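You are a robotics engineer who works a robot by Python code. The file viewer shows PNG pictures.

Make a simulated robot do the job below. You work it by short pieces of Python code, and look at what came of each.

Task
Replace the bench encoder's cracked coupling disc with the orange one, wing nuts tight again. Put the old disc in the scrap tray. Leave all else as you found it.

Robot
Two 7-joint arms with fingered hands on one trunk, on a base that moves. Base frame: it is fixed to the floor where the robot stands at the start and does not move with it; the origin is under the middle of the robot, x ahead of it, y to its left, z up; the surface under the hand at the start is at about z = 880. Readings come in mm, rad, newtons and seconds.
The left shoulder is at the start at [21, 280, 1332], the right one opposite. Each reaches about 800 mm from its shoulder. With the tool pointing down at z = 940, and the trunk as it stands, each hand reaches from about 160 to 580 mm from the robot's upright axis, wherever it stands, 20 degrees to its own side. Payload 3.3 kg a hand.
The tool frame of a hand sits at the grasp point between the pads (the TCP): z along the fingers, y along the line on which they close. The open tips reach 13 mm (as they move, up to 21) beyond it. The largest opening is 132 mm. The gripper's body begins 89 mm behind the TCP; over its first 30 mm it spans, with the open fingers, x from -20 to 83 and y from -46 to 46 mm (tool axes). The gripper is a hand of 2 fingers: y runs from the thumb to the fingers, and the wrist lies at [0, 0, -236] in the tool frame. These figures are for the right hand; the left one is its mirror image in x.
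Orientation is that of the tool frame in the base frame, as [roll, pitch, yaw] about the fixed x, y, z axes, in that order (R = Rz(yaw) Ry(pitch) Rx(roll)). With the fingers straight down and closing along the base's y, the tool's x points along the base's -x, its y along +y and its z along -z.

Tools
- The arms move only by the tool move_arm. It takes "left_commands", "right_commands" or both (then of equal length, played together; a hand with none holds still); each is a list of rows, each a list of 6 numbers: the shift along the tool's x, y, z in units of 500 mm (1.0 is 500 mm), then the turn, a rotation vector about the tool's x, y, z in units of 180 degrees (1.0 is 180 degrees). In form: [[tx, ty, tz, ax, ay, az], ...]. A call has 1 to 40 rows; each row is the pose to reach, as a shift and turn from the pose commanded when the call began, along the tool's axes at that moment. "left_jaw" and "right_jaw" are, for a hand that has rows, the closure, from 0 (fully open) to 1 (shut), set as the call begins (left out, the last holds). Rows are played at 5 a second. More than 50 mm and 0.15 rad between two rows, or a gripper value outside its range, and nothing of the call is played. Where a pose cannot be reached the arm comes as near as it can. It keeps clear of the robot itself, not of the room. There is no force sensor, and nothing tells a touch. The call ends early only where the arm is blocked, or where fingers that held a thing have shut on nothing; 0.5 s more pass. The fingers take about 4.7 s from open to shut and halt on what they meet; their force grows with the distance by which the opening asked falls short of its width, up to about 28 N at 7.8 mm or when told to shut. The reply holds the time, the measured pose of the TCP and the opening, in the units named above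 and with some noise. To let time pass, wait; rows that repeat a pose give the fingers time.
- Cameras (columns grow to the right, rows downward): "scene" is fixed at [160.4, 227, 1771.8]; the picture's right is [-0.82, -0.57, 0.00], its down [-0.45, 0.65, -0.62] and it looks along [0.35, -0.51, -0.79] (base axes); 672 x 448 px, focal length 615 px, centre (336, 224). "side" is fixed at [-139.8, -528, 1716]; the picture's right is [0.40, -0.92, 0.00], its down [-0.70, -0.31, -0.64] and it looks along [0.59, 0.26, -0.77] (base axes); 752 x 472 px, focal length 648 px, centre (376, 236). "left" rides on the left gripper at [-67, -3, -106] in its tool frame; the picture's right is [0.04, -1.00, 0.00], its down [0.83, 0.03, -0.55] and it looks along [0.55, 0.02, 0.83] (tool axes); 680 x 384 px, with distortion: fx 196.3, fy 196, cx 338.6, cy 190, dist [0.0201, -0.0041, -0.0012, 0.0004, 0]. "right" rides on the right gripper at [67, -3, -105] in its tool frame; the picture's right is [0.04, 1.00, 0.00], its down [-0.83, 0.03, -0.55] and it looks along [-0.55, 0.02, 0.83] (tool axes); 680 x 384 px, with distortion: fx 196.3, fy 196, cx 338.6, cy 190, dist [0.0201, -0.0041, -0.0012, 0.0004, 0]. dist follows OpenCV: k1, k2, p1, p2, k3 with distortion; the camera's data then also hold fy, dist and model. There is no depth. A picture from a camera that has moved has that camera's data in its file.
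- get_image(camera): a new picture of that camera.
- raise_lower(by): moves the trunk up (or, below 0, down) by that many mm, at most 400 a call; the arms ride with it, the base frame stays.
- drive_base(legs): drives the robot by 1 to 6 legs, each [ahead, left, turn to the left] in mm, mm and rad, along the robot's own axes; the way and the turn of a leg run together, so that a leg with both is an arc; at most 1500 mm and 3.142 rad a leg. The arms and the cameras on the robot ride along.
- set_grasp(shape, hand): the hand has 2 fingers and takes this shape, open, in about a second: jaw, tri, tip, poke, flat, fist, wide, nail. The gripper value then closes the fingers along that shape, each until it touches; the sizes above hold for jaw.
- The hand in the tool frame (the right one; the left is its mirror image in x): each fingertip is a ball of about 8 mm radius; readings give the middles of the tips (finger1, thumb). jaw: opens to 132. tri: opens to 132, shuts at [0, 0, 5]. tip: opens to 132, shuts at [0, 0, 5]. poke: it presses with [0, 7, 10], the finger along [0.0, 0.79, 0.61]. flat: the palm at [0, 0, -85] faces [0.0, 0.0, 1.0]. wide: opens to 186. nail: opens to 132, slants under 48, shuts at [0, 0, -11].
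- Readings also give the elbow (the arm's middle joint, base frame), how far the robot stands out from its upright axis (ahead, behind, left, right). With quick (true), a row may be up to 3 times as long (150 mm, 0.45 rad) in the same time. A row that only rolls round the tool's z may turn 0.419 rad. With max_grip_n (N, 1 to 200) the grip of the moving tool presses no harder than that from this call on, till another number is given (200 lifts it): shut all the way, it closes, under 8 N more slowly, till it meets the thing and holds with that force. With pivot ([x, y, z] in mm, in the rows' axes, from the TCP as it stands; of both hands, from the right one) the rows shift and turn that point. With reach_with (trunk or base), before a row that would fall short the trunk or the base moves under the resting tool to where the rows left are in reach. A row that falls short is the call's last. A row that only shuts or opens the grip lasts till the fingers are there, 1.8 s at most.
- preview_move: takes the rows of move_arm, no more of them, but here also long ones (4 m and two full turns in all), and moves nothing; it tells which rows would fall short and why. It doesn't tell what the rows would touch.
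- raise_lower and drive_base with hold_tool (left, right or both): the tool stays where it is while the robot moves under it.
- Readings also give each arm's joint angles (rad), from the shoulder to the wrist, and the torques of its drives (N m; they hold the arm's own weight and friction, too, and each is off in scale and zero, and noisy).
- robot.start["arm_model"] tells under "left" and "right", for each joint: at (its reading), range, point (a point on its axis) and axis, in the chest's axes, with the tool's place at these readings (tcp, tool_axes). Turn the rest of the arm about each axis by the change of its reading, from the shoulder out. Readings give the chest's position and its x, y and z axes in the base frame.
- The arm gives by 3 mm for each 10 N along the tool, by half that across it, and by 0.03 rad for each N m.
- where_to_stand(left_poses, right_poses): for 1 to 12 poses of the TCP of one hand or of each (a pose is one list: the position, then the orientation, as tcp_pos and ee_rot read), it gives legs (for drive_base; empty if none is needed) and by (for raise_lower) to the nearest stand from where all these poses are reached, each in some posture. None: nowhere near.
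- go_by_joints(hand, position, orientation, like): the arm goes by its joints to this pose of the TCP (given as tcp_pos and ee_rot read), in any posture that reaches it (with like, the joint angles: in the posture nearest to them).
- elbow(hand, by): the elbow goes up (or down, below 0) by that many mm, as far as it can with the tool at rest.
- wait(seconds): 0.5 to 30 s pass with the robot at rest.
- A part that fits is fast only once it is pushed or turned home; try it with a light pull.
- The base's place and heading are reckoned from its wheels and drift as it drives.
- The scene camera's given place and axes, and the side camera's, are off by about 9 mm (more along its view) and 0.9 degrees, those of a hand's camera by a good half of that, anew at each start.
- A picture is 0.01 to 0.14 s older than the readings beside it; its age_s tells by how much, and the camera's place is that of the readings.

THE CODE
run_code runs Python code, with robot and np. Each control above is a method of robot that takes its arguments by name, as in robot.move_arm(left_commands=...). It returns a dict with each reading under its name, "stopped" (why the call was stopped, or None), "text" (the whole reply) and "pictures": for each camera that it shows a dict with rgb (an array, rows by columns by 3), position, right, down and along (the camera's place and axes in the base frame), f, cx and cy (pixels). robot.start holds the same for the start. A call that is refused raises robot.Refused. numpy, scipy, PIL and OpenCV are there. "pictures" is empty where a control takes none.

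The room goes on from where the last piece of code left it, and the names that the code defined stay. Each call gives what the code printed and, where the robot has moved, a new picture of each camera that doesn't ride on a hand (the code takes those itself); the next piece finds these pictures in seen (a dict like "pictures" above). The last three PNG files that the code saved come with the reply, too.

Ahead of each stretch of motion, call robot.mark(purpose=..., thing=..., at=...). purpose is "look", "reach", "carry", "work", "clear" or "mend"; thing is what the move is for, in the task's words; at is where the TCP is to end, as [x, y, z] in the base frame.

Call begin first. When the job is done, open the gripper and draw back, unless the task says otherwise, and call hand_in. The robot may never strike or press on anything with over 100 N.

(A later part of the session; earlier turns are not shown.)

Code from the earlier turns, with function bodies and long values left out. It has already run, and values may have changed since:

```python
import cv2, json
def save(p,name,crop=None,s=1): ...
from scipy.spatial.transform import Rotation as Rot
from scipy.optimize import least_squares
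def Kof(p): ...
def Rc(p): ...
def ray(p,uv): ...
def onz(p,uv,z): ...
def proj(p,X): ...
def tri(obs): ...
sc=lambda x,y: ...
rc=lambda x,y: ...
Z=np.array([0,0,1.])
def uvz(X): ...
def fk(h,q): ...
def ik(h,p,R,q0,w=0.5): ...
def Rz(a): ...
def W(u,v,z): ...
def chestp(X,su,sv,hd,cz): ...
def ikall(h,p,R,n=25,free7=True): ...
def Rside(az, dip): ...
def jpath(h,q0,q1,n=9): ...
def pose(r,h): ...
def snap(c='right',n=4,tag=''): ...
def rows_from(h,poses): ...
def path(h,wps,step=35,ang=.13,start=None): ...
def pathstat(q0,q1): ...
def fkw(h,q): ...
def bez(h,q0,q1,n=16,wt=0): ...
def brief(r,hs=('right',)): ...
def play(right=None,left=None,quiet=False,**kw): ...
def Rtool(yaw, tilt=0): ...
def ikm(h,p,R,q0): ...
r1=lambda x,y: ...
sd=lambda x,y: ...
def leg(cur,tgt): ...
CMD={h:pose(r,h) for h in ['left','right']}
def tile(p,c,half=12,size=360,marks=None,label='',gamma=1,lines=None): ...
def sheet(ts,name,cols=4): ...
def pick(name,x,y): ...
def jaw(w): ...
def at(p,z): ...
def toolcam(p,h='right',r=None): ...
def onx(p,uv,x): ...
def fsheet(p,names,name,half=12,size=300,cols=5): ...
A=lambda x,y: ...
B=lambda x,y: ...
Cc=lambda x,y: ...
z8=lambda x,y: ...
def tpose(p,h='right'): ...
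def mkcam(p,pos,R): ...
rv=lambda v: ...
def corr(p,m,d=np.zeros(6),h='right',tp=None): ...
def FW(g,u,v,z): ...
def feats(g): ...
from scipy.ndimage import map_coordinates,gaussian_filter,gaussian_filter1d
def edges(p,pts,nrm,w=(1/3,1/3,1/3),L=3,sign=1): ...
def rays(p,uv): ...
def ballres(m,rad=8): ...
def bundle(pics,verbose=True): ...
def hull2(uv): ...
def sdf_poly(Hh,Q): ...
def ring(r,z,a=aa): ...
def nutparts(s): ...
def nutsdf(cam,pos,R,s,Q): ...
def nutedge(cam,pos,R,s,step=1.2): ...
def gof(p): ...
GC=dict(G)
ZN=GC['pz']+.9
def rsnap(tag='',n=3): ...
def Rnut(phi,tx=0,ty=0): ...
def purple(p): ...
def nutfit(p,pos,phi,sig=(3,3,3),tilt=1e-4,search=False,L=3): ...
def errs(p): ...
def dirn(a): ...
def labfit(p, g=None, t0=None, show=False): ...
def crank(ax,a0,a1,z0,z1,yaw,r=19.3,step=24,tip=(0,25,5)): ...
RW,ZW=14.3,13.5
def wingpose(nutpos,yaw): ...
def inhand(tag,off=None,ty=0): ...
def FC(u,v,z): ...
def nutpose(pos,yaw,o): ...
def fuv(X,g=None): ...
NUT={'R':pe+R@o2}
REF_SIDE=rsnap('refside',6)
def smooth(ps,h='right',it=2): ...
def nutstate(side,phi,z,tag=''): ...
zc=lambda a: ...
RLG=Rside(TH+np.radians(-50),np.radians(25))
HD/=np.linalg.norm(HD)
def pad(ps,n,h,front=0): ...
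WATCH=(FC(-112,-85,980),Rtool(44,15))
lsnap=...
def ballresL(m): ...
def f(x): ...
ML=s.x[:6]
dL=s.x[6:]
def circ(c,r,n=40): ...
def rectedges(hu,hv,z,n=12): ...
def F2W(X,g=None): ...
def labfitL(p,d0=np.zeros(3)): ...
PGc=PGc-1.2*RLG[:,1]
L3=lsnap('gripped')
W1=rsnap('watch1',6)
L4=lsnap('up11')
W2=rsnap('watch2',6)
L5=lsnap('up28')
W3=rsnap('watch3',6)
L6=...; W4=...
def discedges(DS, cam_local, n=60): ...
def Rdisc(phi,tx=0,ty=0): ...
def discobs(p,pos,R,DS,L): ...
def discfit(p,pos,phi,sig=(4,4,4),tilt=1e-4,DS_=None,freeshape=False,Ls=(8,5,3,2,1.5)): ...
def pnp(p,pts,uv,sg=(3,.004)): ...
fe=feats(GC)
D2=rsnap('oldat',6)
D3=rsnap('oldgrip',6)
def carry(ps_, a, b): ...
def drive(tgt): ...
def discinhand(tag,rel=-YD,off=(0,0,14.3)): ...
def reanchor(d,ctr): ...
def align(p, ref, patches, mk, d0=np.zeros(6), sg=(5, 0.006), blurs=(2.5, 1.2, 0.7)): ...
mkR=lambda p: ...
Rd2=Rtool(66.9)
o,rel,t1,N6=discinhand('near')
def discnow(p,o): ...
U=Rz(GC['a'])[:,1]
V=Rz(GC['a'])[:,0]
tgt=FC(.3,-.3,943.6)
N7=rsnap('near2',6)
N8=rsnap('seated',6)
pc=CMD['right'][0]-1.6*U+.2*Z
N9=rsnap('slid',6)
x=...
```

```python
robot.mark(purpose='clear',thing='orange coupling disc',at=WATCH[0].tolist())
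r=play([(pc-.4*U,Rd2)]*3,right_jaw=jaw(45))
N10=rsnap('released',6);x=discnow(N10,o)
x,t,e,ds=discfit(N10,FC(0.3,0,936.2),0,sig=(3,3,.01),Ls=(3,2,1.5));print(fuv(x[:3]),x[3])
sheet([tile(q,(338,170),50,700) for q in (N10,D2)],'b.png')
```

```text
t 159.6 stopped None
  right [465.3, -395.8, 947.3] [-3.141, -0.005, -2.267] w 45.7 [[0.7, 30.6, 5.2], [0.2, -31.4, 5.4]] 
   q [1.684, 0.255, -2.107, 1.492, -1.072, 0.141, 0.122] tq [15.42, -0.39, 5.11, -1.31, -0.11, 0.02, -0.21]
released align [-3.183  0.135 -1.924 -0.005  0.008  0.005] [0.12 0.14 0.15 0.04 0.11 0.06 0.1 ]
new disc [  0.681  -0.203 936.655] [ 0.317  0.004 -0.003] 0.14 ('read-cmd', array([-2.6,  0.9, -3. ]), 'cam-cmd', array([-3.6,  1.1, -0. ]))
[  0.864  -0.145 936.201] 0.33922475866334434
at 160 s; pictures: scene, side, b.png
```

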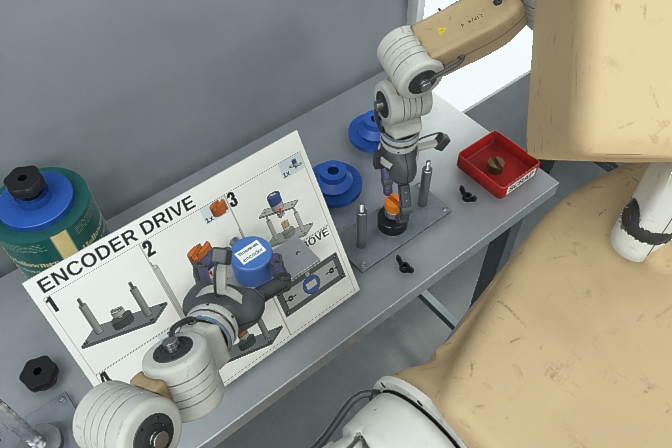

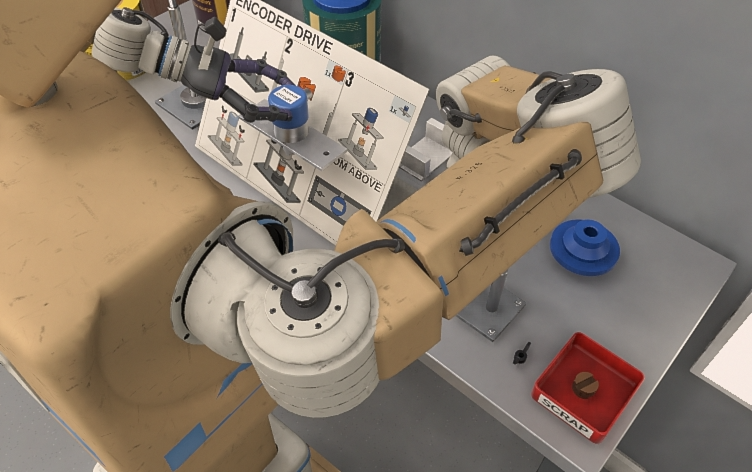

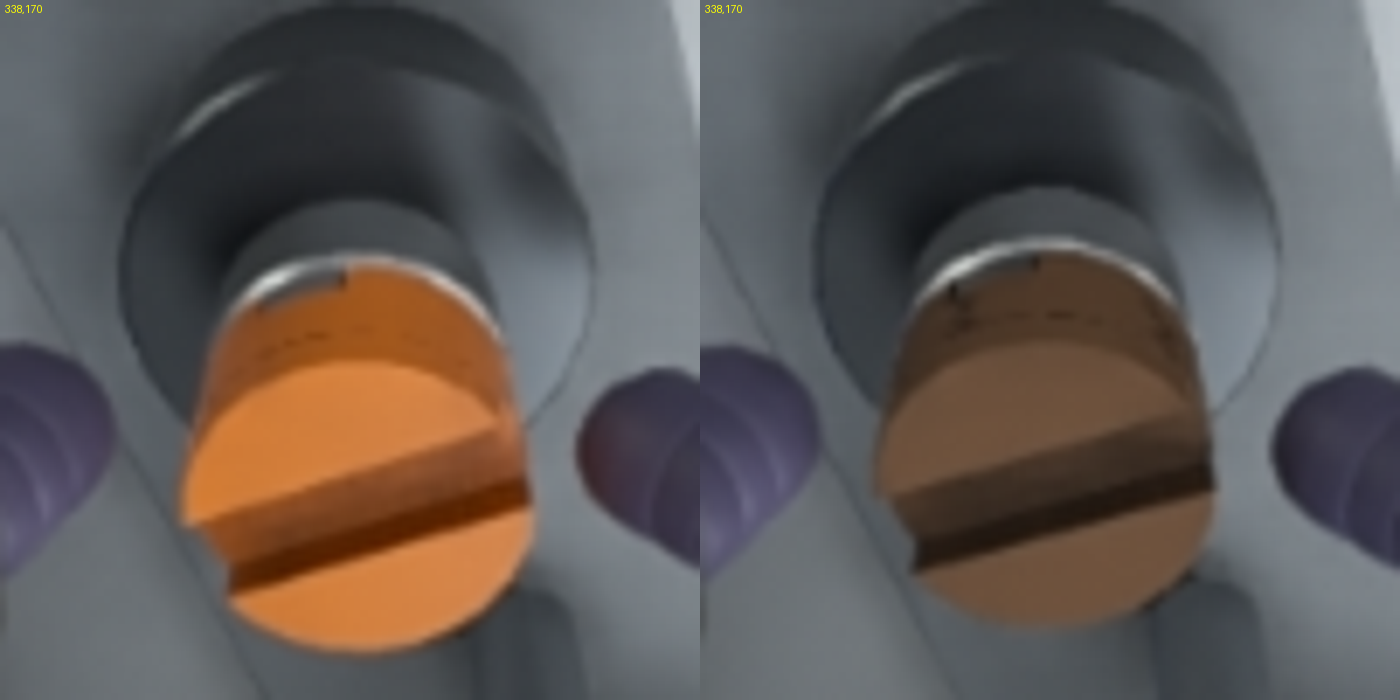

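```python
CMD['right']=(CMD['right'][0]+[-2,-1,-1],CMD['right'][1])
e6=pose(L6['r'],'left')[0]-L6['cmd'][0];en=pose(r,'left')[0]-CMD['left'][0];print(e6,en,fuv(CMD['left'][0]),Rot.from_matrix(CMD['left'][1]@RLG.T).as_rotvec())
CMD['left']=(CMD['left'][0]+(en-e6-[.5,1.2,0])*[1,1,0],CMD['left'][1])
p0=CMD['right'][0]
pr=smooth(path('right',[(p0+28*Z,None,10),(FC(-8,-14,1030),None,22),(FC(-85,-80,1024),Rtool(50,8),26),(*WATCH,20)]),it=1)
pl=smooth(path('left',[(FC(280,-42,1108),RLG,12),(FC(55,-42,1108),None,24),(FC(15,-31,1108),None,16),(PGc+42*Z,None,12),(PGc+31*Z,None,6)]),'left')
n=len(pl)+8;pr2,pl2=pad(pr,n,'right'),pad(pl,n,'left',8)
pv=robot.preview_move(right_commands=rows_from('right',pr2),left_commands=rows_from('left',pl2))['text'];print(len(pr),n,pv);assert pv.startswith('every')
robot.mark(purpose='carry',thing='encoder',at=PGc.tolist())
r=play(pr2,pl2)
L8=lsnap('over',6);W5=rsnap('watch5',6);save(L8,'l.png',s=2);save(L5,'l5.png',s=2)
sheet([tile(q,(345,270),90,750) for q in (W5,W3)],'b.png')
```

```text
[-0.326 -0.154  0.8  ] [-1.242 -0.199  1.   ] [ 309.332  -41.37  1108.   ] [0.    0.    0.025]
13 29 every row is in reach
left fingertips at the last pose, as now bent (base frame): [[495.0, -385.0, 1081.0], [434.0, -410.0, 1081.0]]
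right fingertips at the last pose, as now bent (base frame): [[337.0, -449.0, 975.0], [365.0, -505.0, 975.0]]
t 166.6 stopped None
  right [349.4, -477.7, 980.6] [3.14, 0.261, -2.672] w 45.7 [[0.7, 30.6, 5.2], [0.2, -31.4, 5.4]] 
   q [1.745, 1.016, -2.065, 2.265, -1.004, -0.269, 0.433] tq [9.84, -1.1, 5.19, 0.58, 0.25, -0.07, -0.23]
  left [463.0, -393.9, 1084.6] [3.14, 1.132, 1.978] w 49.9 [[-0.3, 32.4, 4.7], [0.1, -32.7, 3.7]] 
   q [0.548, -0.112, -1.004, 1.691, -0.213, -0.929, 2.117] tq [12.62, -7.4, 2.91, 8.5, 0.88, 1.41, 0.13]
at 167 s; pictures: scene, side, l.png, l5.png, b.png
```

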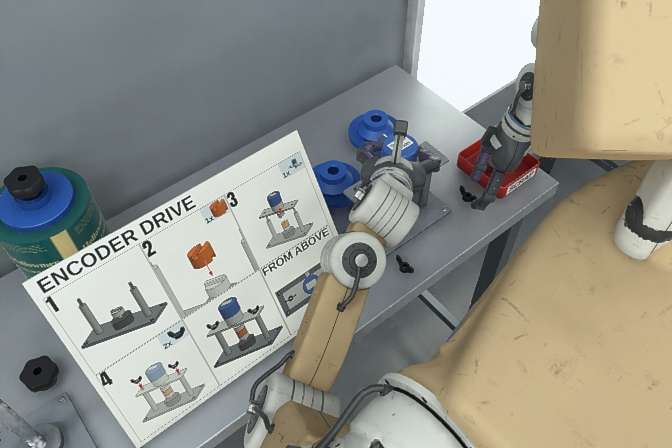

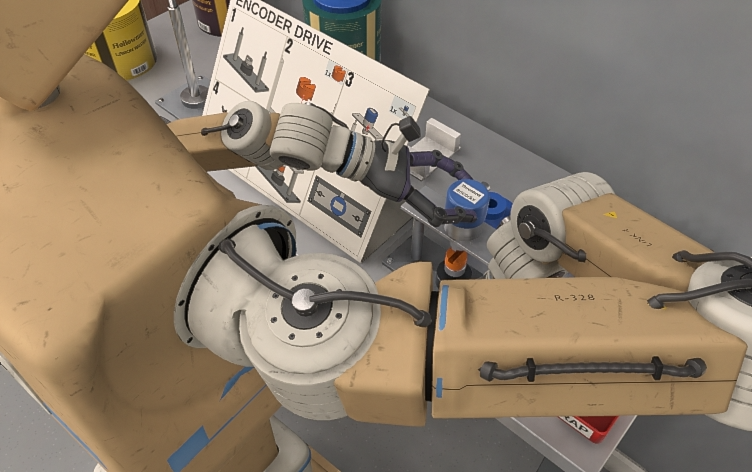

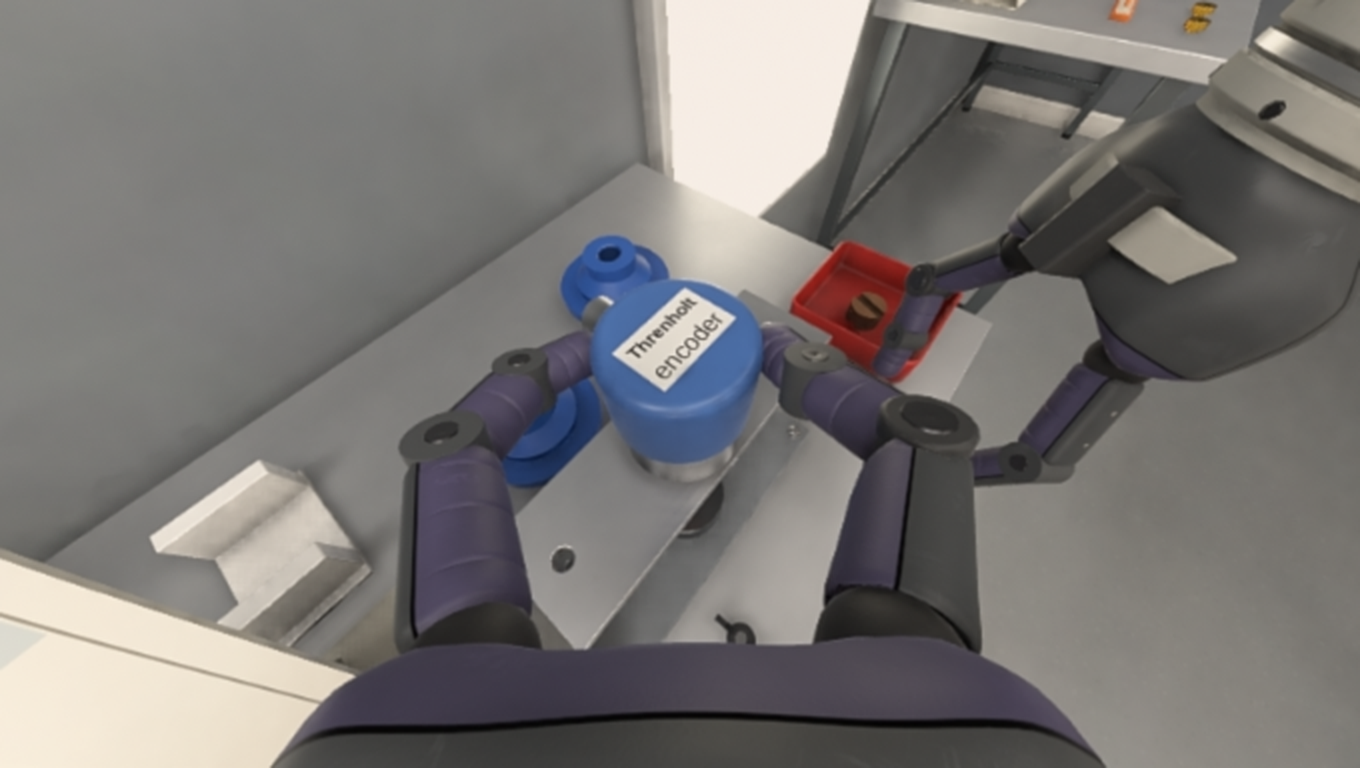

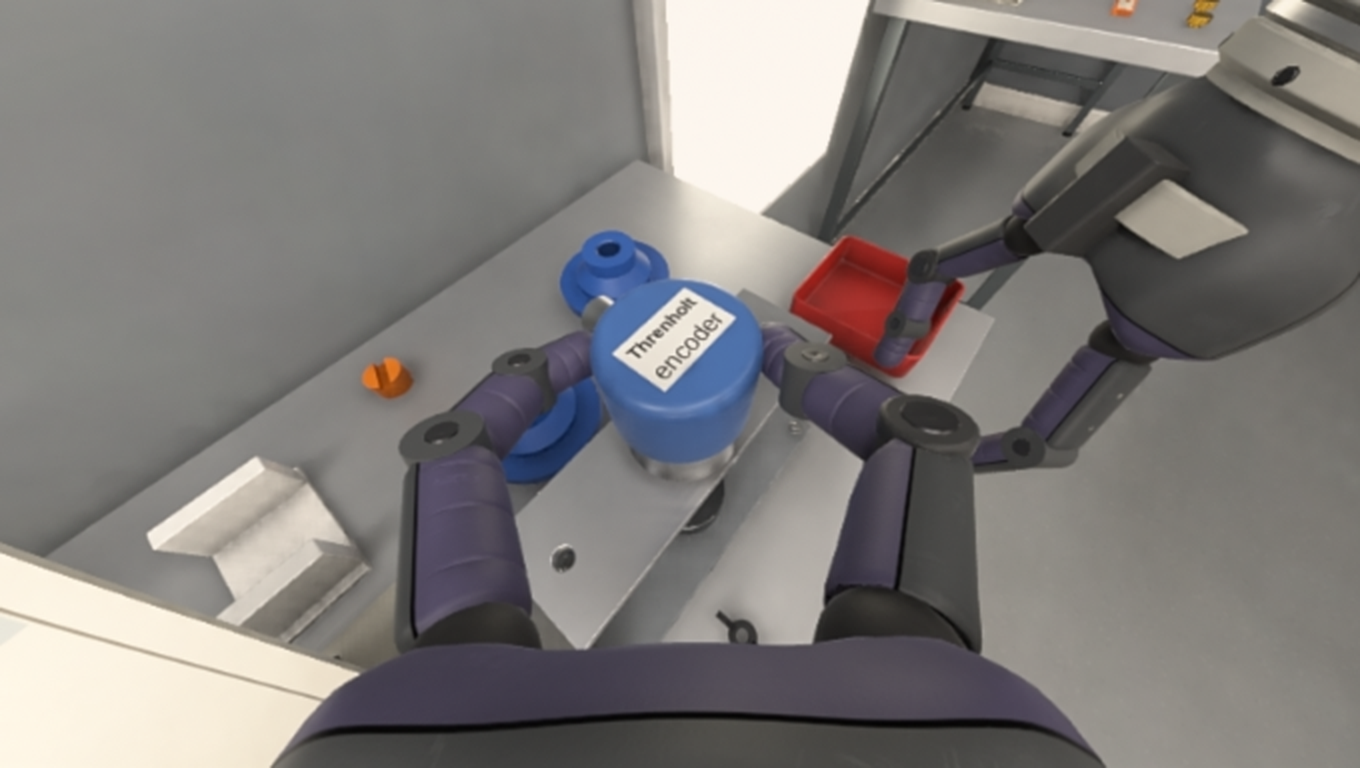

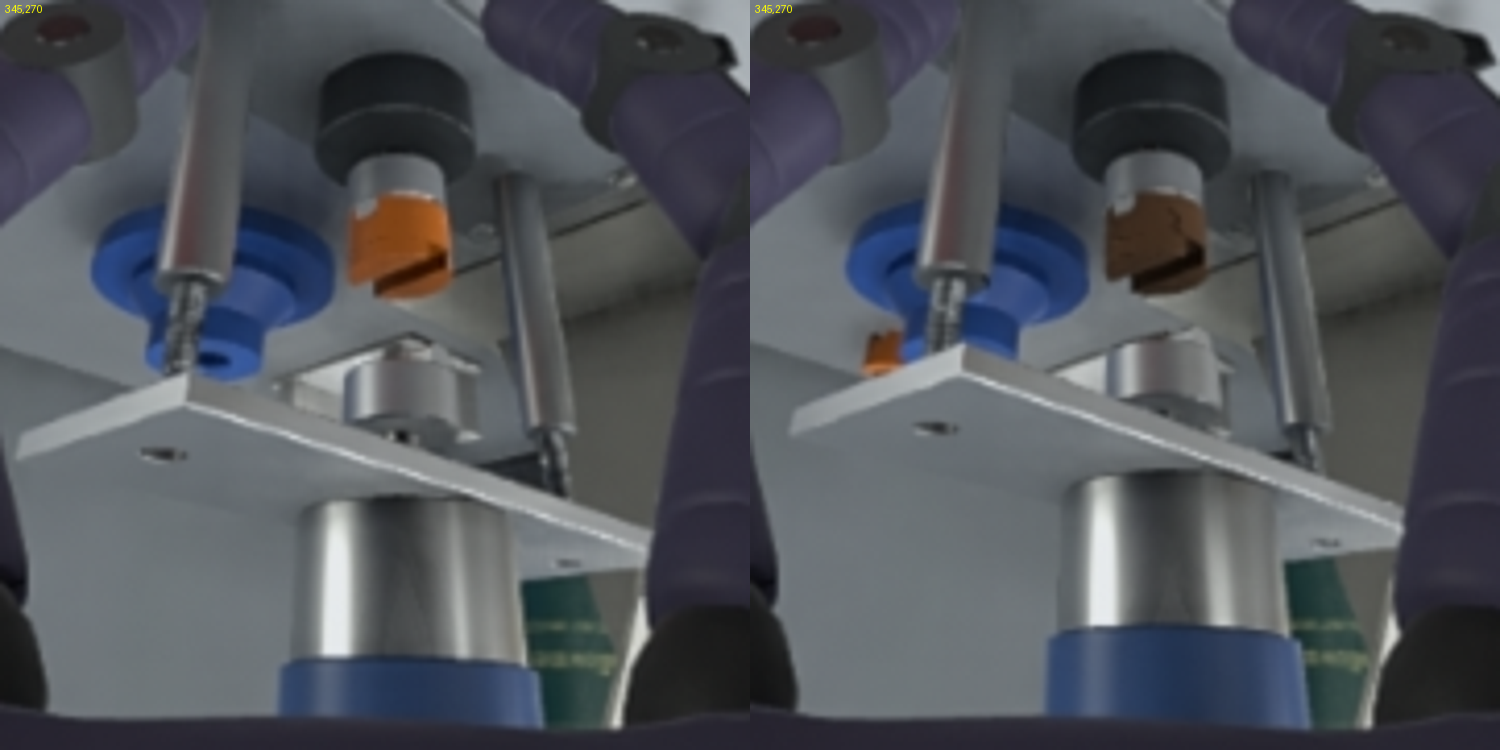

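```python
def track(ref,p,u0,u1,h=7,S=7):
    g0=gaussian_filter(ref['rgb'].astype(np.float32),(.6,.6,0));g1=gaussian_filter(p['rgb'].astype(np.float32),(.6,.6,0))
    def sub(g,u,h):
        yy,xx=np.mgrid[-h:h+.01:.25,-h:h+.01:.25].astype(np.float32);return cv2.remap(g,xx+np.float32(u[0]),yy+np.float32(u[1]),cv2.INTER_CUBIC)
    m=cv2.matchTemplate(sub(g1,u1,h+S),sub(g0,u0,h),cv2.TM_CCOEFF_NORMED);j,i=np.unravel_index(m[1:-1,1:-1].argmax(),m[1:-1,1:-1].shape);j+=1;i+=1
    dx=(m[j,i-1]-m[j,i+1])/(2*(m[j,i-1]+m[j,i+1]-2*m[j,i]));dy=(m[j-1,i]-m[j+1,i])/(2*(m[j-1,i]+m[j+1,i]-2*m[j,i]))
    return np.array(u1)+(np.array([i+np.clip(dx,-1,1),j+np.clip(dy,-1,1)])*.25-S),float(m[j,i])
mkL=lambda p:(lambda d:corr(p,ML,d,'left',p['cmd']))
def camtrack(p,ref,pts,mk,h=7):
    d=ref['d'].copy();u0=proj(ref['c'],pts);u1=proj(mk(d),pts);tr=[track(ref,p,a,b,h) for a,b in zip(u0,u1)];uv=np.array([t[0] for t in tr]);w=np.array([t[1]>.85 for t in tr])
    s=least_squares(lambda d:np.r_[((proj(mk(d),pts)-uv)*w[:,None]).ravel()/.2,d[:3]/5,d[3:]/.008],d+1e-4,x_scale=[1,1,1,.005,.005,.005],loss='soft_l1')
    p['d']=s.x;p['c']=mk(s.x);print(p['tag'],'cam',s.x,'n',w.sum(),'rms',round(s.fun[:-6].std()*.2,2))
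# left camera at the seated grip: from the label (bias taken off), orientation from the first fit
L3['d']=np.r_[np.array([.35,.87,3.03])-[-.35,.7,1.15],dL[3:]];L3['c']=mkL(L3)(L3['d'])
BL=[fe['cone1'],fe['scFR'],onz(L3['c'],(365,308),900),onz(L3['c'],(353,258),895),onz(L3['c'],(319,71),882),onz(L3['c'],(428,107),910),onz(L3['c'],(398,142),910),onz(L3['c'],(508,150),882),onz(L3['c'],(109,223),935),onz(L3['c'],(170,281),884),onz(L3['c'],(49,263),935),onz(L3['c'],(140,267),935)]
for q,ref in [(L4,L3),(L5,L4),(L8,L5)]: camtrack(q,ref,BL,mkL(q),5)
BR=[fe['scFR'],NUT['R']+10*Z,FC(-20,-17,890),FC(-18,21,905),FC(18,-21,905),FC(75,0,890),onz(W4['c'],(188,143),910),onz(W4['c'],(254,37),900),onz(W4['c'],(46,197),882),onz(W4['c'],(543,305),882),FC(-12,-10,925)]
for q in (W1,W2,W3,W5): camtrack(q,W4,BR,mkR(q))
BC=FC(0,0,988)
def bmove(b,X): return (np.array(X)-BC)@rv(b[3:]).T+BC+b[:3]
PBR=[fe['pFR'],fe['pBR'],FC(-18.6,21.6,1021),FC(18.6,-21.6,1021)]
PBL=[fe['labBL'],fe['labFL'],fe['labFR'],fe['labBR'],FC(88,-26,991),fe['pBR'],FC(21,-18,1018)]
def bridge(w,l,wr,lr,b0,holes=True):
    ob=[]
    for q,ref,pts in [(w,wr,PBR+([FC(-75,0,991),FC(75,0,991)] if holes else [])),(l,lr,PBL+([FC(75,0,991)] if holes else []))]:
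        u0=proj(ref['c'],bmove(wr['b'],pts));u1=proj(q['c'],bmove(b0,pts)) if q is w else u0
        tr=[track(ref,q,a,b,6,6 if q is w else 3) for a,b in zip(u0,u1)];ob.append((q,pts,np.array([t[0] for t in tr]),np.array([t[1]>.8 for t in tr])))
    s=least_squares(lambda b:np.r_[np.concatenate([((proj(q['c'],bmove(b,pts))-uv)*k[:,None]).ravel()/.25 for q,pts,uv,k in ob]),b[3:]/.05],b0+1e-4,x_scale=[1,1,1,.005,.005,.005],loss='soft_l1');b=w['b']=s.x
    print(w['tag'],'bridge',b,'n',[int(k.sum()) for *_,k in ob],'rms',round(s.fun[:-3].std()*.25,2),'\n   holeR',fuv(bmove(b,FC(-75,0,985)))-[-75,0,985],'holeL',fuv(bmove(b,FC(75,0,985)))-[75,0,985],'tongue',fuv(bmove(b,FC(0,0,951)))-[0,0,951]);return b
W1['b']=np.zeros(6)
bridge(W2,L4,W1,L3,np.r_[0,0,9.3,0,0,0],False);bridge(W3,L5,W2,L4,W2['b']+np.r_[0,0,17,0,0,0],False);b=bridge(W5,L8,W3,L5,W3['b']+np.r_[0,0,4,0,0,0])
```

```text
up11 cam [-0.651 -0.017  0.099  0.002  0.001  0.003] n 12 rms 0.61
up28 cam [-0.096  0.89  -0.691 -0.     0.002  0.   ] n 12 rms 1.06
over cam [ 0.486 -0.853  0.373 -0.001  0.005  0.002] n 11 rms 0.4
watch1 cam [ 1.4   -1.825  0.647 -0.002 -0.001  0.006] n 10 rms 0.31
watch2 cam [ 1.575 -1.911  0.724 -0.002 -0.001  0.006] n 11 rms 0.29
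watch3 cam [ 1.54  -1.972  0.642 -0.001 -0.001  0.006] n 10 rms 0.33
watch5 cam [ 0.15   0.212 -0.32   0.001  0.001  0.003] n 10 rms 0.4
watch2 bridge [-0.525 -0.392  9.321 -0.006 -0.011  0.005] n [2, 7] rms 0.73 
   holeR [-0.535  0.001  9.539] holeL [-0.537 -0.701  9.105] tongue [-0.632  0.084  9.325]
watch3 bridge [-0.353  0.633 25.429 -0.003 -0.005  0.002] n [3, 7] rms 0.44 
   holeR [ 0.5   -0.369 25.522] holeL [ 0.499 -0.638 25.337] tongue [ 0.458 -0.301 25.43 ]
watch5 bridge [ 0.088 -0.849 29.613 -0.    -0.003  0.002] n [5, 8] rms 0.53 
   holeR [-0.784  0.52  29.551] holeL [-0.785  0.161 29.675] tongue [-0.756  0.446 29.613]
at 167 s; pictures: none, as the robot has not moved
```

```python
PB=PGc+.5*U-.4*V
r=play(left=path('left',[(PB+24*Z,RLG,3.5),(PB+15*Z,RLG,2.3)]))
L9=lsnap('on',6);W6=rsnap('watch6',6)
camtrack(L9,L4,BL,mkL(L9),5);W6['d']=W5['d'];W6['c']=W5['c'];b=bridge(W6,L9,W2,L4,np.r_[0,0,14,0,0,0],False)
sheet([tile(q,(345,270),90,750) for q in (W6,W2)],'b.png');sheet([tile(q,(281,278),12,300) for q in (L8,L5,L9,L4)],'a.png')
```

```text
t 168.2 stopped None
  left [461.6, -393.2, 1067.0] [3.14, 1.132, 1.978] w 49.9 [[-0.3, 32.4, 4.7], [0.1, -32.7, 3.7]] 
   q [0.532, -0.098, -1.035, 1.662, -0.162, -0.881, 2.087] tq [13.01, -7.85, 2.75, 8.84, 0.85, 1.5, 0.15]
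on cam [ 0.606 -1.415  0.367  0.001  0.006  0.003] n 12 rms 0.39
watch6 bridge [-0.271 -0.889 13.348  0.     0.001  0.001] n [2, 7] rms 0.67 
   holeR [-0.929  0.048 13.357] holeL [-0.929 -0.057 13.339] tongue [-0.934 -0.047 13.348]
at 168 s; pictures: scene, side, b.png, a.png
```

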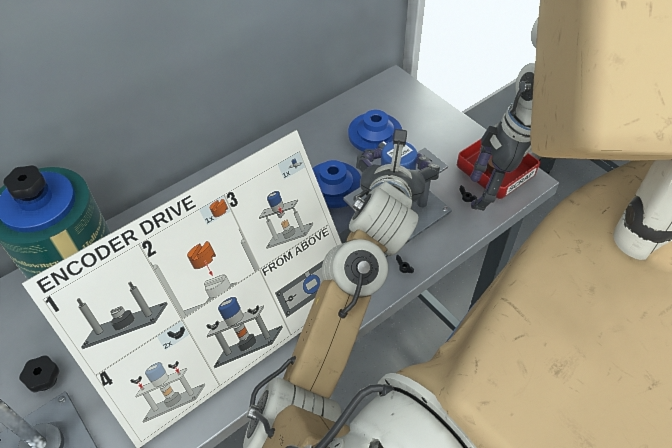

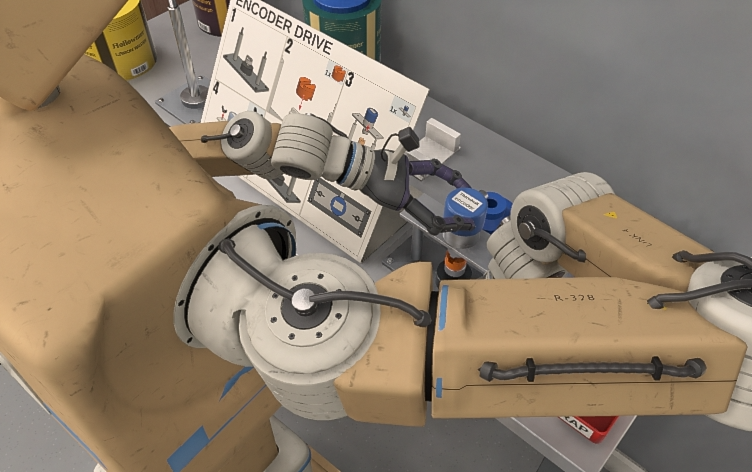

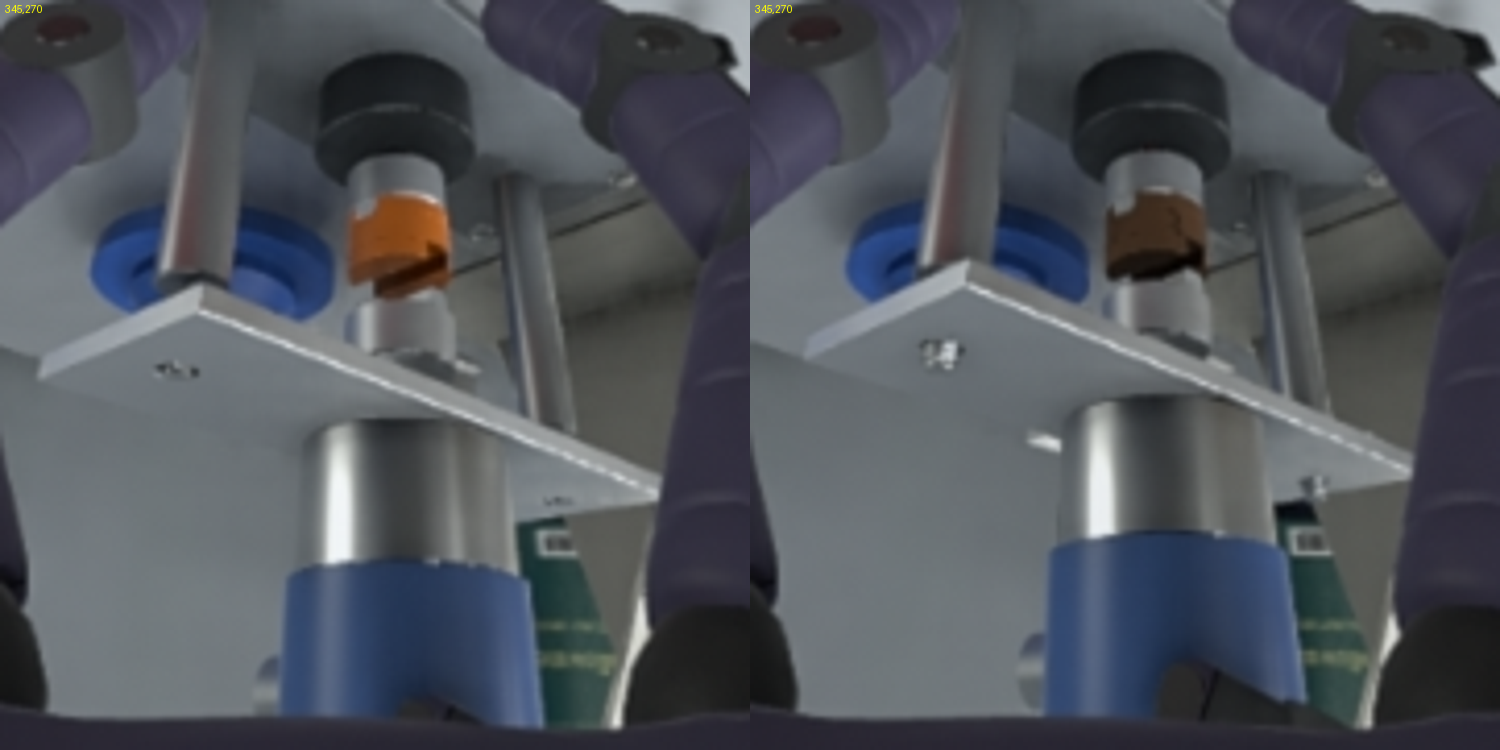

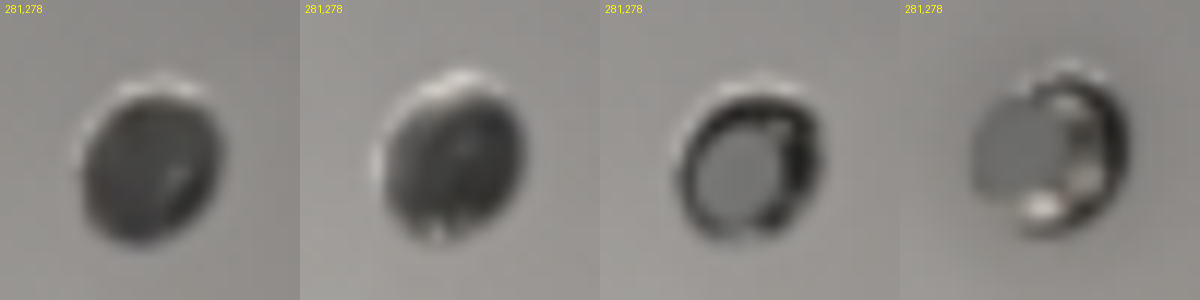

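```python
PB=PB+.9*U
r=play(left=path('left',[(PB+11*Z,RLG,2.5),(PB-.3*Z,RLG,1.9)]))
L10=lsnap('seat',6);W7=rsnap('watch7',6)
camtrack(L10,L3,BL,mkL(L10),5);W7['d']=W5['d'];W7['c']=W5['c'];b=bridge(W7,L10,W1,L3,np.zeros(6),False)
sheet([tile(q,(345,260),70,750) for q in (W7,W1)],'b.png')
```

```text
t 170.0 stopped None
  left [461.9, -393.0, 1053.1] [3.137, 1.135, 1.976] w 49.9 [[-0.3, 32.4, 4.7], [0.1, -32.7, 3.7]] 
   q [0.517, -0.084, -1.052, 1.635, -0.129, -0.833, 2.065] tq [10.06, -5.41, 1.84, 6.81, 0.4, 0.72, 0.1]
seat cam [ 1.126 -1.109  2.165 -0.002  0.004  0.002] n 12 rms 0.14
watch7 bridge [ 0.244  0.086 -0.331 -0.     0.006 -0.002] n [4, 7] rms 0.39 
   holeR [ 0.146  0.058 -0.162] holeL [ 0.146  0.323 -0.499] tongue [ 0.07  -0.007 -0.33 ]
at 170 s; pictures: scene, side, b.png
```

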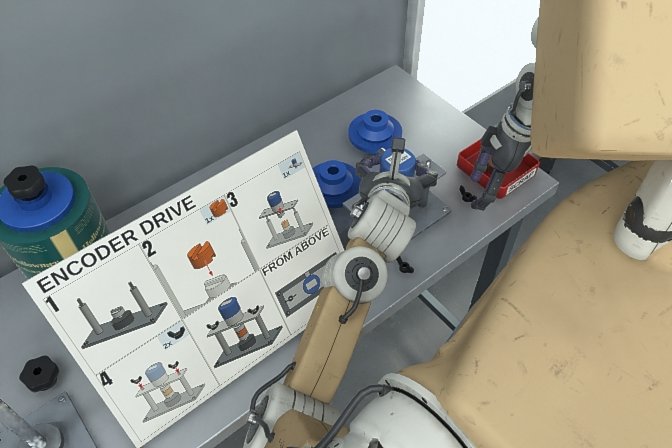

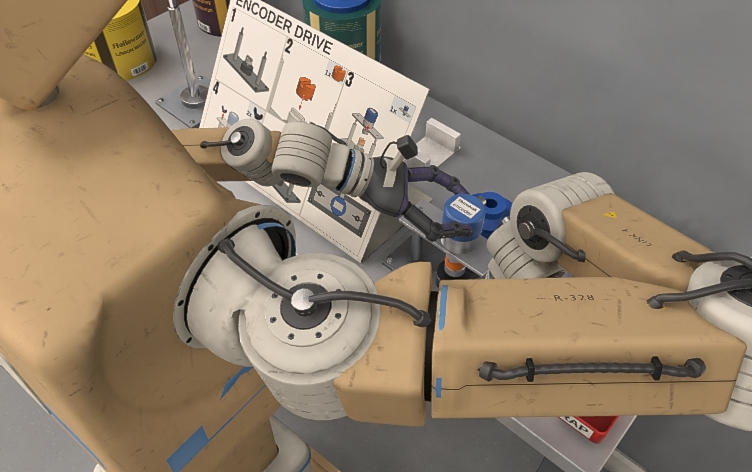

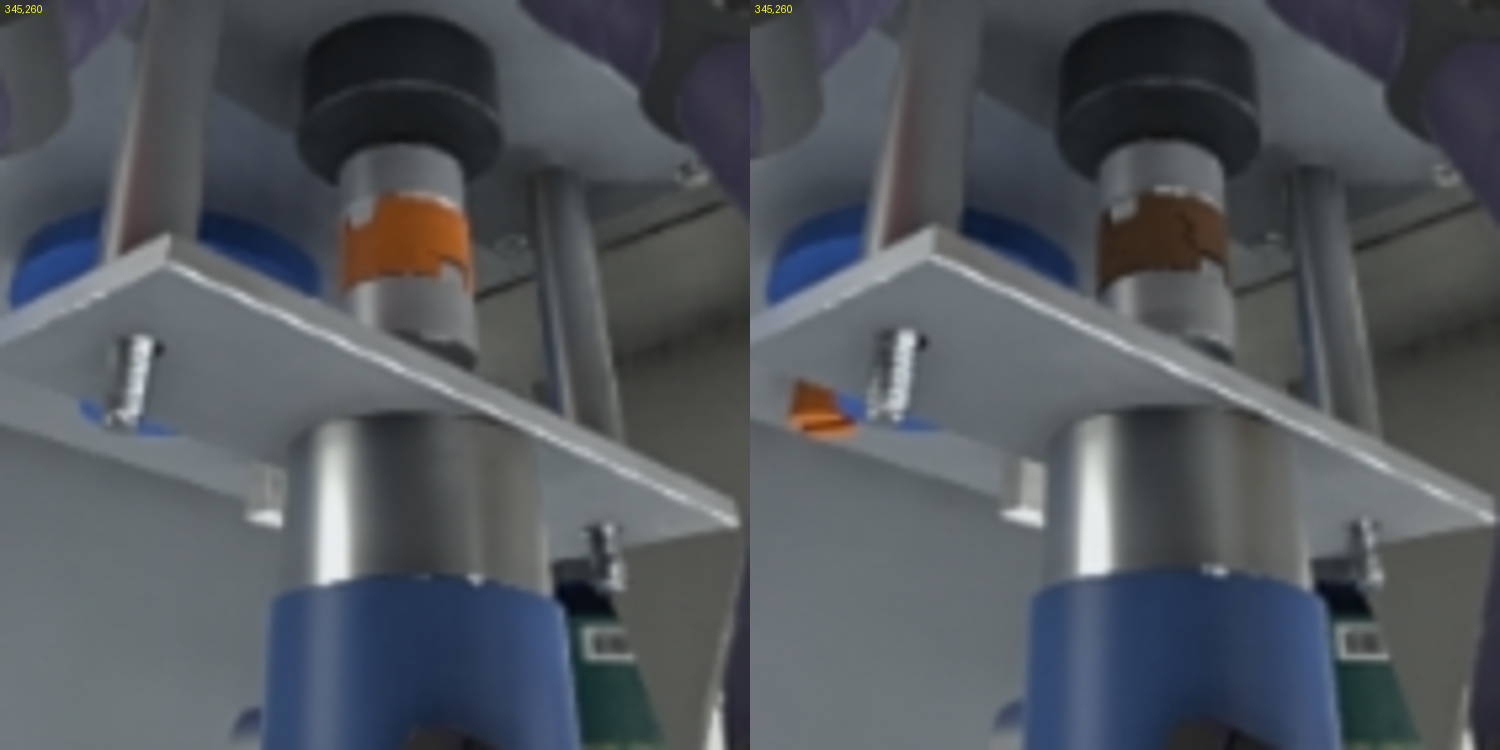

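```python
robot.mark(purpose='clear',thing='encoder',at=FC(340,-70,1070).tolist())
r=play(left=[(PB-.3*Z,RLG)]*3,left_jaw=jaw(74))
pl=smooth(path('left',[(PB-50*HD+8*Z,RLG,14),(FC(130,-80,1066),None,28),(FC(340,-70,1070),None,32)]),'left')
pg,Rg=wingpose(NUT['R'],0)
pr=smooth(path('right',[(pg+55*Z,Rg,15),(pg+20*Z,None,12)],ang=.1),it=1)
n=max(len(pl),len(pr));pr2,pl2=pad(pr,n,'right'),pad(pl,n,'left')
pv=robot.preview_move(right_commands=rows_from('right',pr2),left_commands=rows_from('left',pl2))['text'];print(n,pv);assert pv.startswith('every')
robot.mark(purpose='reach',thing='right wing nut',at=pg.tolist())
r=play(pr2,pl2,right_jaw=jaw(20))
o,ax,t0,p=inhand('hover',[RW,-.3,38.5]);npos=CMD['right'][0]+Rg@o;print(fuv(npos))
x,t,e=nutfit(p,NUT['R'],90,sig=(4,4,.7));print(fuv(x[:3]),x[3])
pg,Rg=wingpose(x[:3],x[3]-90)
r=play(path('right',[(pg,Rg,7)]))
o,ax,t1,p=inhand('at');sheet([t0,t1],'a.png');CHK_SIDE=rsnap('chk',6)
sheet([tile(q,(595,275),84,750) for q in (CHK_SIDE,REF_SIDE)],'b.png')
```

```text
t 171.6 stopped None
  left [462.0, -392.1, 1051.4] [3.139, 1.131, 1.975] w 73.3 [[0.1, 45.2, 5.9], [0.0, -46.2, 4.3]] 
   q [0.515, -0.084, -1.054, 1.628, -0.126, -0.829, 2.063] tq [10.91, -5.89, 2.24, 7.37, 0.47, 0.64, 0.12]
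15 every row is in reach
left fingertips at the last pose, as now bent (base frame): [[539.0, -37.0, 1069.0], [455.0, -72.0, 1069.0]]
right fingertips at the last pose, as now bent (base frame): [[402.0, -506.0, 915.0], [384.0, -565.0, 915.0]]
t 175.8 stopped None
  right [392.2, -536.6, 920.1] [-3.135, 0.004, 2.848] w 20.0 [[-0.3, 16.3, 5.2], [0.3, -17.1, 3.8]] 
   q [1.604, 0.738, -2.082, 1.67, -1.082, -0.031, 0.965] tq [13.04, -0.07, 5.29, -0.4, -0.05, 0.02, -0.24]
  left [496.0, -51.8, 1071.8] [3.14, 1.134, 1.976] w 73.3 [[0.1, 45.2, 5.9], [0.0, -46.2, 4.3]] 
   q [0.204, 1.161, -0.635, 2.37, -0.365, -0.283, 2.632] tq [7.26, 6.18, 3.76, 5.46, 1.12, 0.38, 0.16]
hover nut in tool [13.69 -0.37 37.26] yaw 0.3 axis [ 0.006 -0.006 -1.   ] 0.16 ('read-cmd', array([-1.3,  0.1, -0.3]), 'cam-cmd', array([0.5, 0.7, 0. ]))
[-155.207  -40.519  883.129]
[-155.277  -40.4    882.702] 90.29032527909041
t 176.9 stopped None
  right [394.7, -534.7, 902.1] [-3.135, 0.002, 2.848] w 20.0 [[-0.3, 16.3, 5.2], [0.3, -17.1, 3.8]] 
   q [1.555, 0.716, -2.087, 1.623, -1.045, -0.047, 0.944] tq [12.84, 0.26, 5.21, 0.05, -0.04, -0.07, -0.2]
at nut in tool [14.62 -2.2  18.86] yaw 0.4 axis [-0.01  -0.003 -1.   ] 0.19 ('read-cmd', array([0.6, 2.3, 0.9]), 'cam-cmd', array([0.3, 3.1, 1.8]))
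at 177 s; pictures: scene, side, a.png, b.png
```

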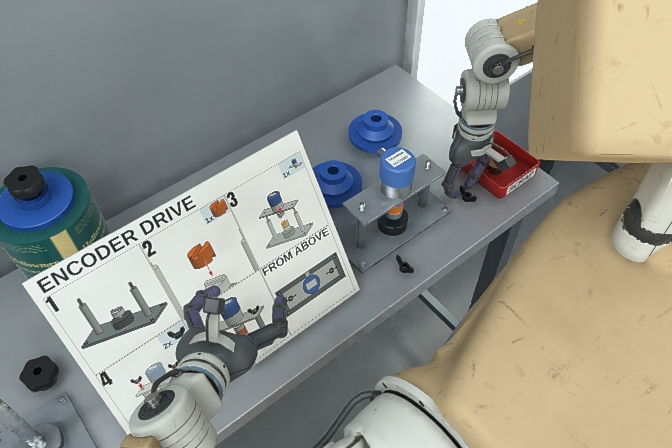

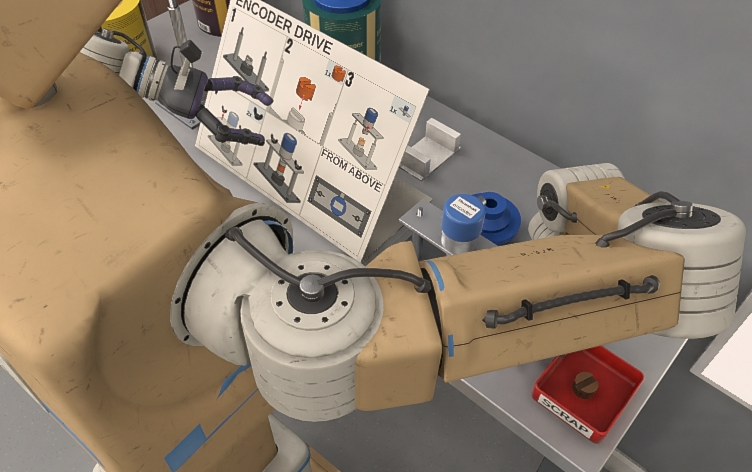

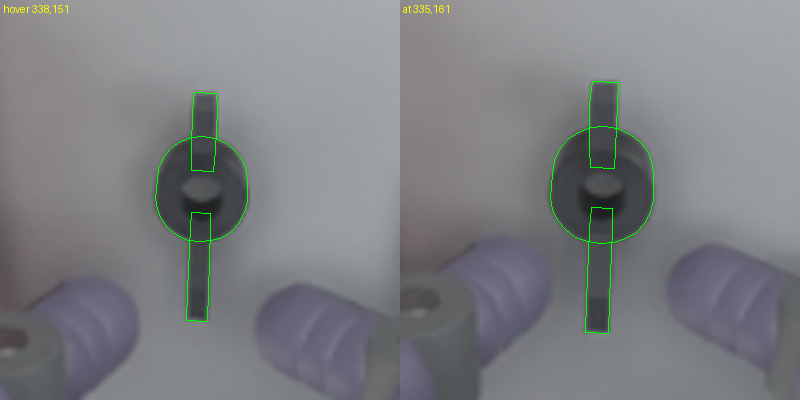

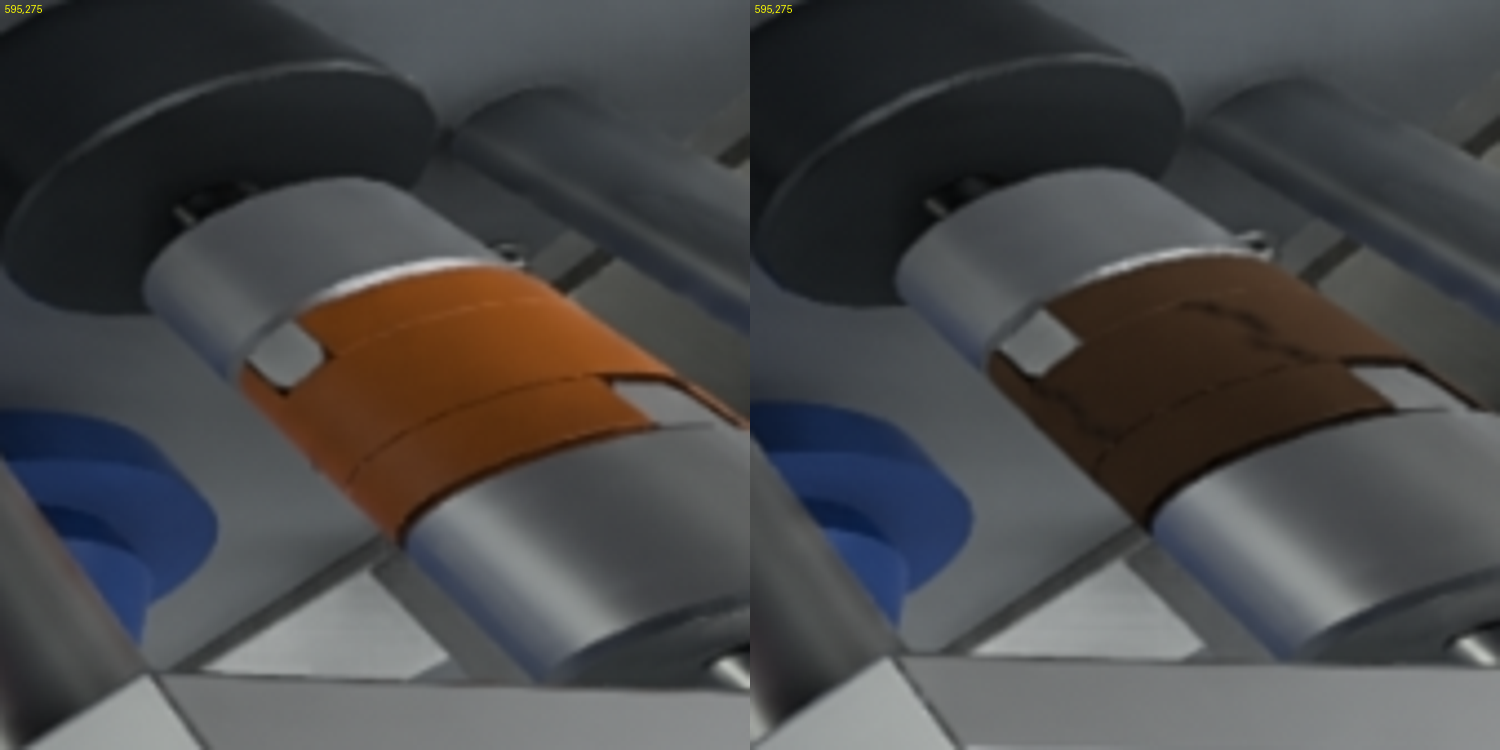

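```python
pg=pg-1.7*Rg[:,1]
r=play([(pg,Rg)]*5,right_jaw=1,max_grip_n=200)
robot.mark(purpose='carry',thing='right wing nut',at=wingpose(FC(-75,0,ZN+5),-55)[0].tolist())
r=play(path('right',[(pg+16*Z,None,8),(pg+45*Z,None,15)]))
o,ax,t0,p=inhand('lifted',[14.3,-.5,16.5])
assert abs(o[2]-17)<3 and abs(ax[0])<.15 and abs(ax[1])<.15
def levelpose(pos,yaw,o,ax):
    Q=Rot.align_vectors([[0,0,-1]],[ax])[0].as_matrix();R=Rtool(yaw)@Q;return pos-R@o,R
SZ=GC['sz']
ps=smooth(path('right',[(*levelpose(FC(-148,-38,SZ+14),-20,o,ax),25),(*levelpose(FC(-80,-2,SZ+20),-55,o,ax),18),(*levelpose(FC(-75,0,SZ+12),-55,o,ax),5)]),it=1)
r=play(ps)
o,ax,t1,p=inhand('over',o);print(labfit(p));t,R=p['true'];print('nut base',fuv(t+R@o),'axis',R@ax,'stud top',SZ)
sheet([t0,t1,tile(p,(338,150),30,400,gamma=.6,lines=[proj(p['c'],circ(FC(-75,0,SZ),3.2)),proj(p['c'],circ(FC(-75,0,GC['pz']),4.7))])],'a.png')
```

```text
t 178.3 stopped None
  right [393.0, -536.6, 901.2] [-3.135, 0.002, 2.848] w 0.3 [[-0.6, 6.0, 5.2], [0.1, -6.4, 3.6]] 
   q [1.553, 0.723, -2.089, 1.623, -1.044, -0.049, 0.937] tq [13.22, -0.35, 5.27, -0.33, -0.12, -0.01, -0.18]
t 179.6 stopped None
  right [392.1, -537.1, 945.9] [-3.135, 0.004, 2.848] w 0.3 [[-0.6, 6.0, 5.2], [0.1, -6.4, 3.6]] 
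   q [1.658, 0.766, -2.046, 1.719, -1.152, -0.007, 0.983] tq [13.61, -0.34, 5.53, -0.32, -0.19, 0.09, -0.2]
lifted nut in tool [13.69 -1.04 17.39] yaw -1.2 axis [ 0.017  0.032 -0.999] 0.31 ('read-cmd', array([-1.6,  1.5, -0.3]), 'cam-cmd', array([-0.7,  1.1,  0.8]))
t 182.9 stopped None
  right [446.7, -479.2, 1034.3] [3.114, -0.015, 1.892] w 0.3 [[-0.6, 6.0, 5.2], [0.1, -6.4, 3.6]] 
   q [1.888, 0.564, -2.051, 1.665, -1.206, 0.234, 2.086] tq [14.17, -0.8, 5.59, -1.58, -0.03, 0.02, -0.22]
over nut in tool [13.64 -1.12 17.51] yaw -1.2 axis [ 0.017  0.038 -0.999] 0.37 ('read-cmd', array([-0.5,  2.1,  0.1]), 'cam-cmd', array([-1.1, -0.4,  1.5]))
(array([ 0.12, -0.19,  1.2 ]), 0.31, 34)
nut base [ -75.332   -0.001 1018.093] axis [0.011 0.004 1.   ] stud top 1005.0108505124731
at 183 s; pictures: scene, side, a.png
```

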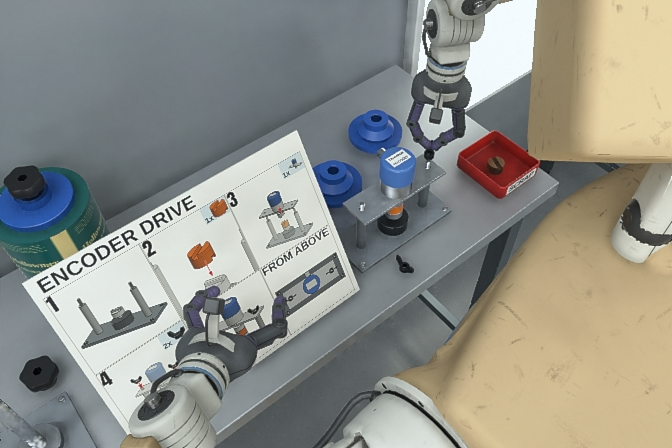

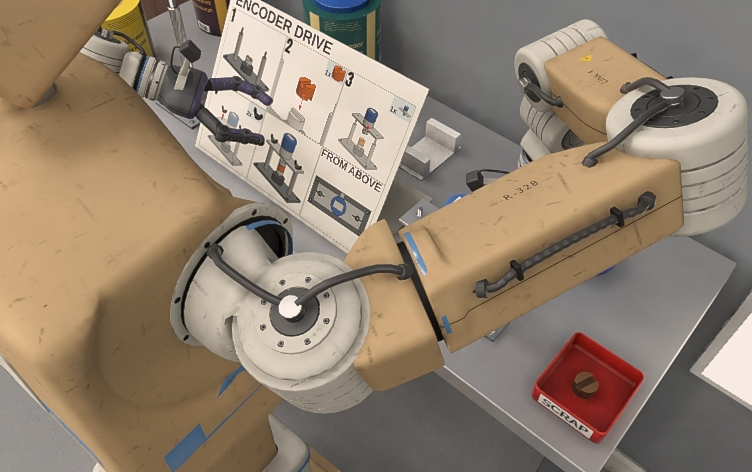

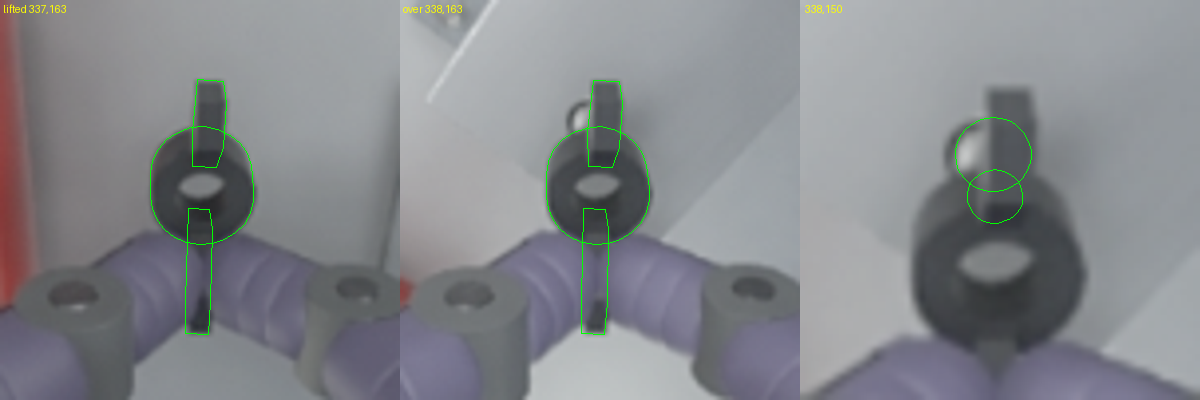

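```python
STUD={'R':FC(-75,0,0)+[-.65,.15,0],'L':FC(75,0,0)+[.35,.3,0]}
def nutnow(tag,o,side):
    o,ax,t1,p=inhand(tag,o);lf=labfit(p);t,R=p['true'];X=t+R@o;print('   label',lf,'nut - stud',(X-STUD[side])[:2].round(2),'height over seat',round(X[2]-ZN,2),'axis',(R@ax).round(3));return o,ax,X,t1,p
X=t+R@o;pc,Rc_=CMD['right'];pc=pc+at(STUD['R'],SZ+2)-X
r=play(path('right',[(pc,Rc_,4)]))
o,ax,X,t1,p=nutnow('near',o,'R');sheet([t1,tile(p,(338,150),30,400,gamma=.6,lines=[proj(p['c'],circ(at(STUD['R'],GC['pz']),5.1))])],'a.png')
```

```text
t 183.8 stopped None
  right [447.0, -479.6, 1023.8] [3.114, -0.015, 1.892] w 0.4 [[-0.6, 6.0, 5.2], [0.1, -6.4, 3.6]] 
   q [1.862, 0.56, -2.054, 1.658, -1.19, 0.213, 2.086] tq [14.2, -0.81, 5.82, -0.76, 0.15, 0.21, -0.24]
near nut in tool [13.96 -1.21 17.12] yaw -1.5 axis [-0.017  0.035 -0.999] 0.48 ('read-cmd', array([0.4, 1.2, 0.7]), 'cam-cmd', array([0.5, 0.1, 0.8]))
   label (array([1.1 , 0.26, 0.24]), 0.19, 31) nut - stud [0.78 0.73] height over seat 14.45 axis [ 0.018 -0.03   0.999]
at 184 s; pictures: scene, side, a.png
```

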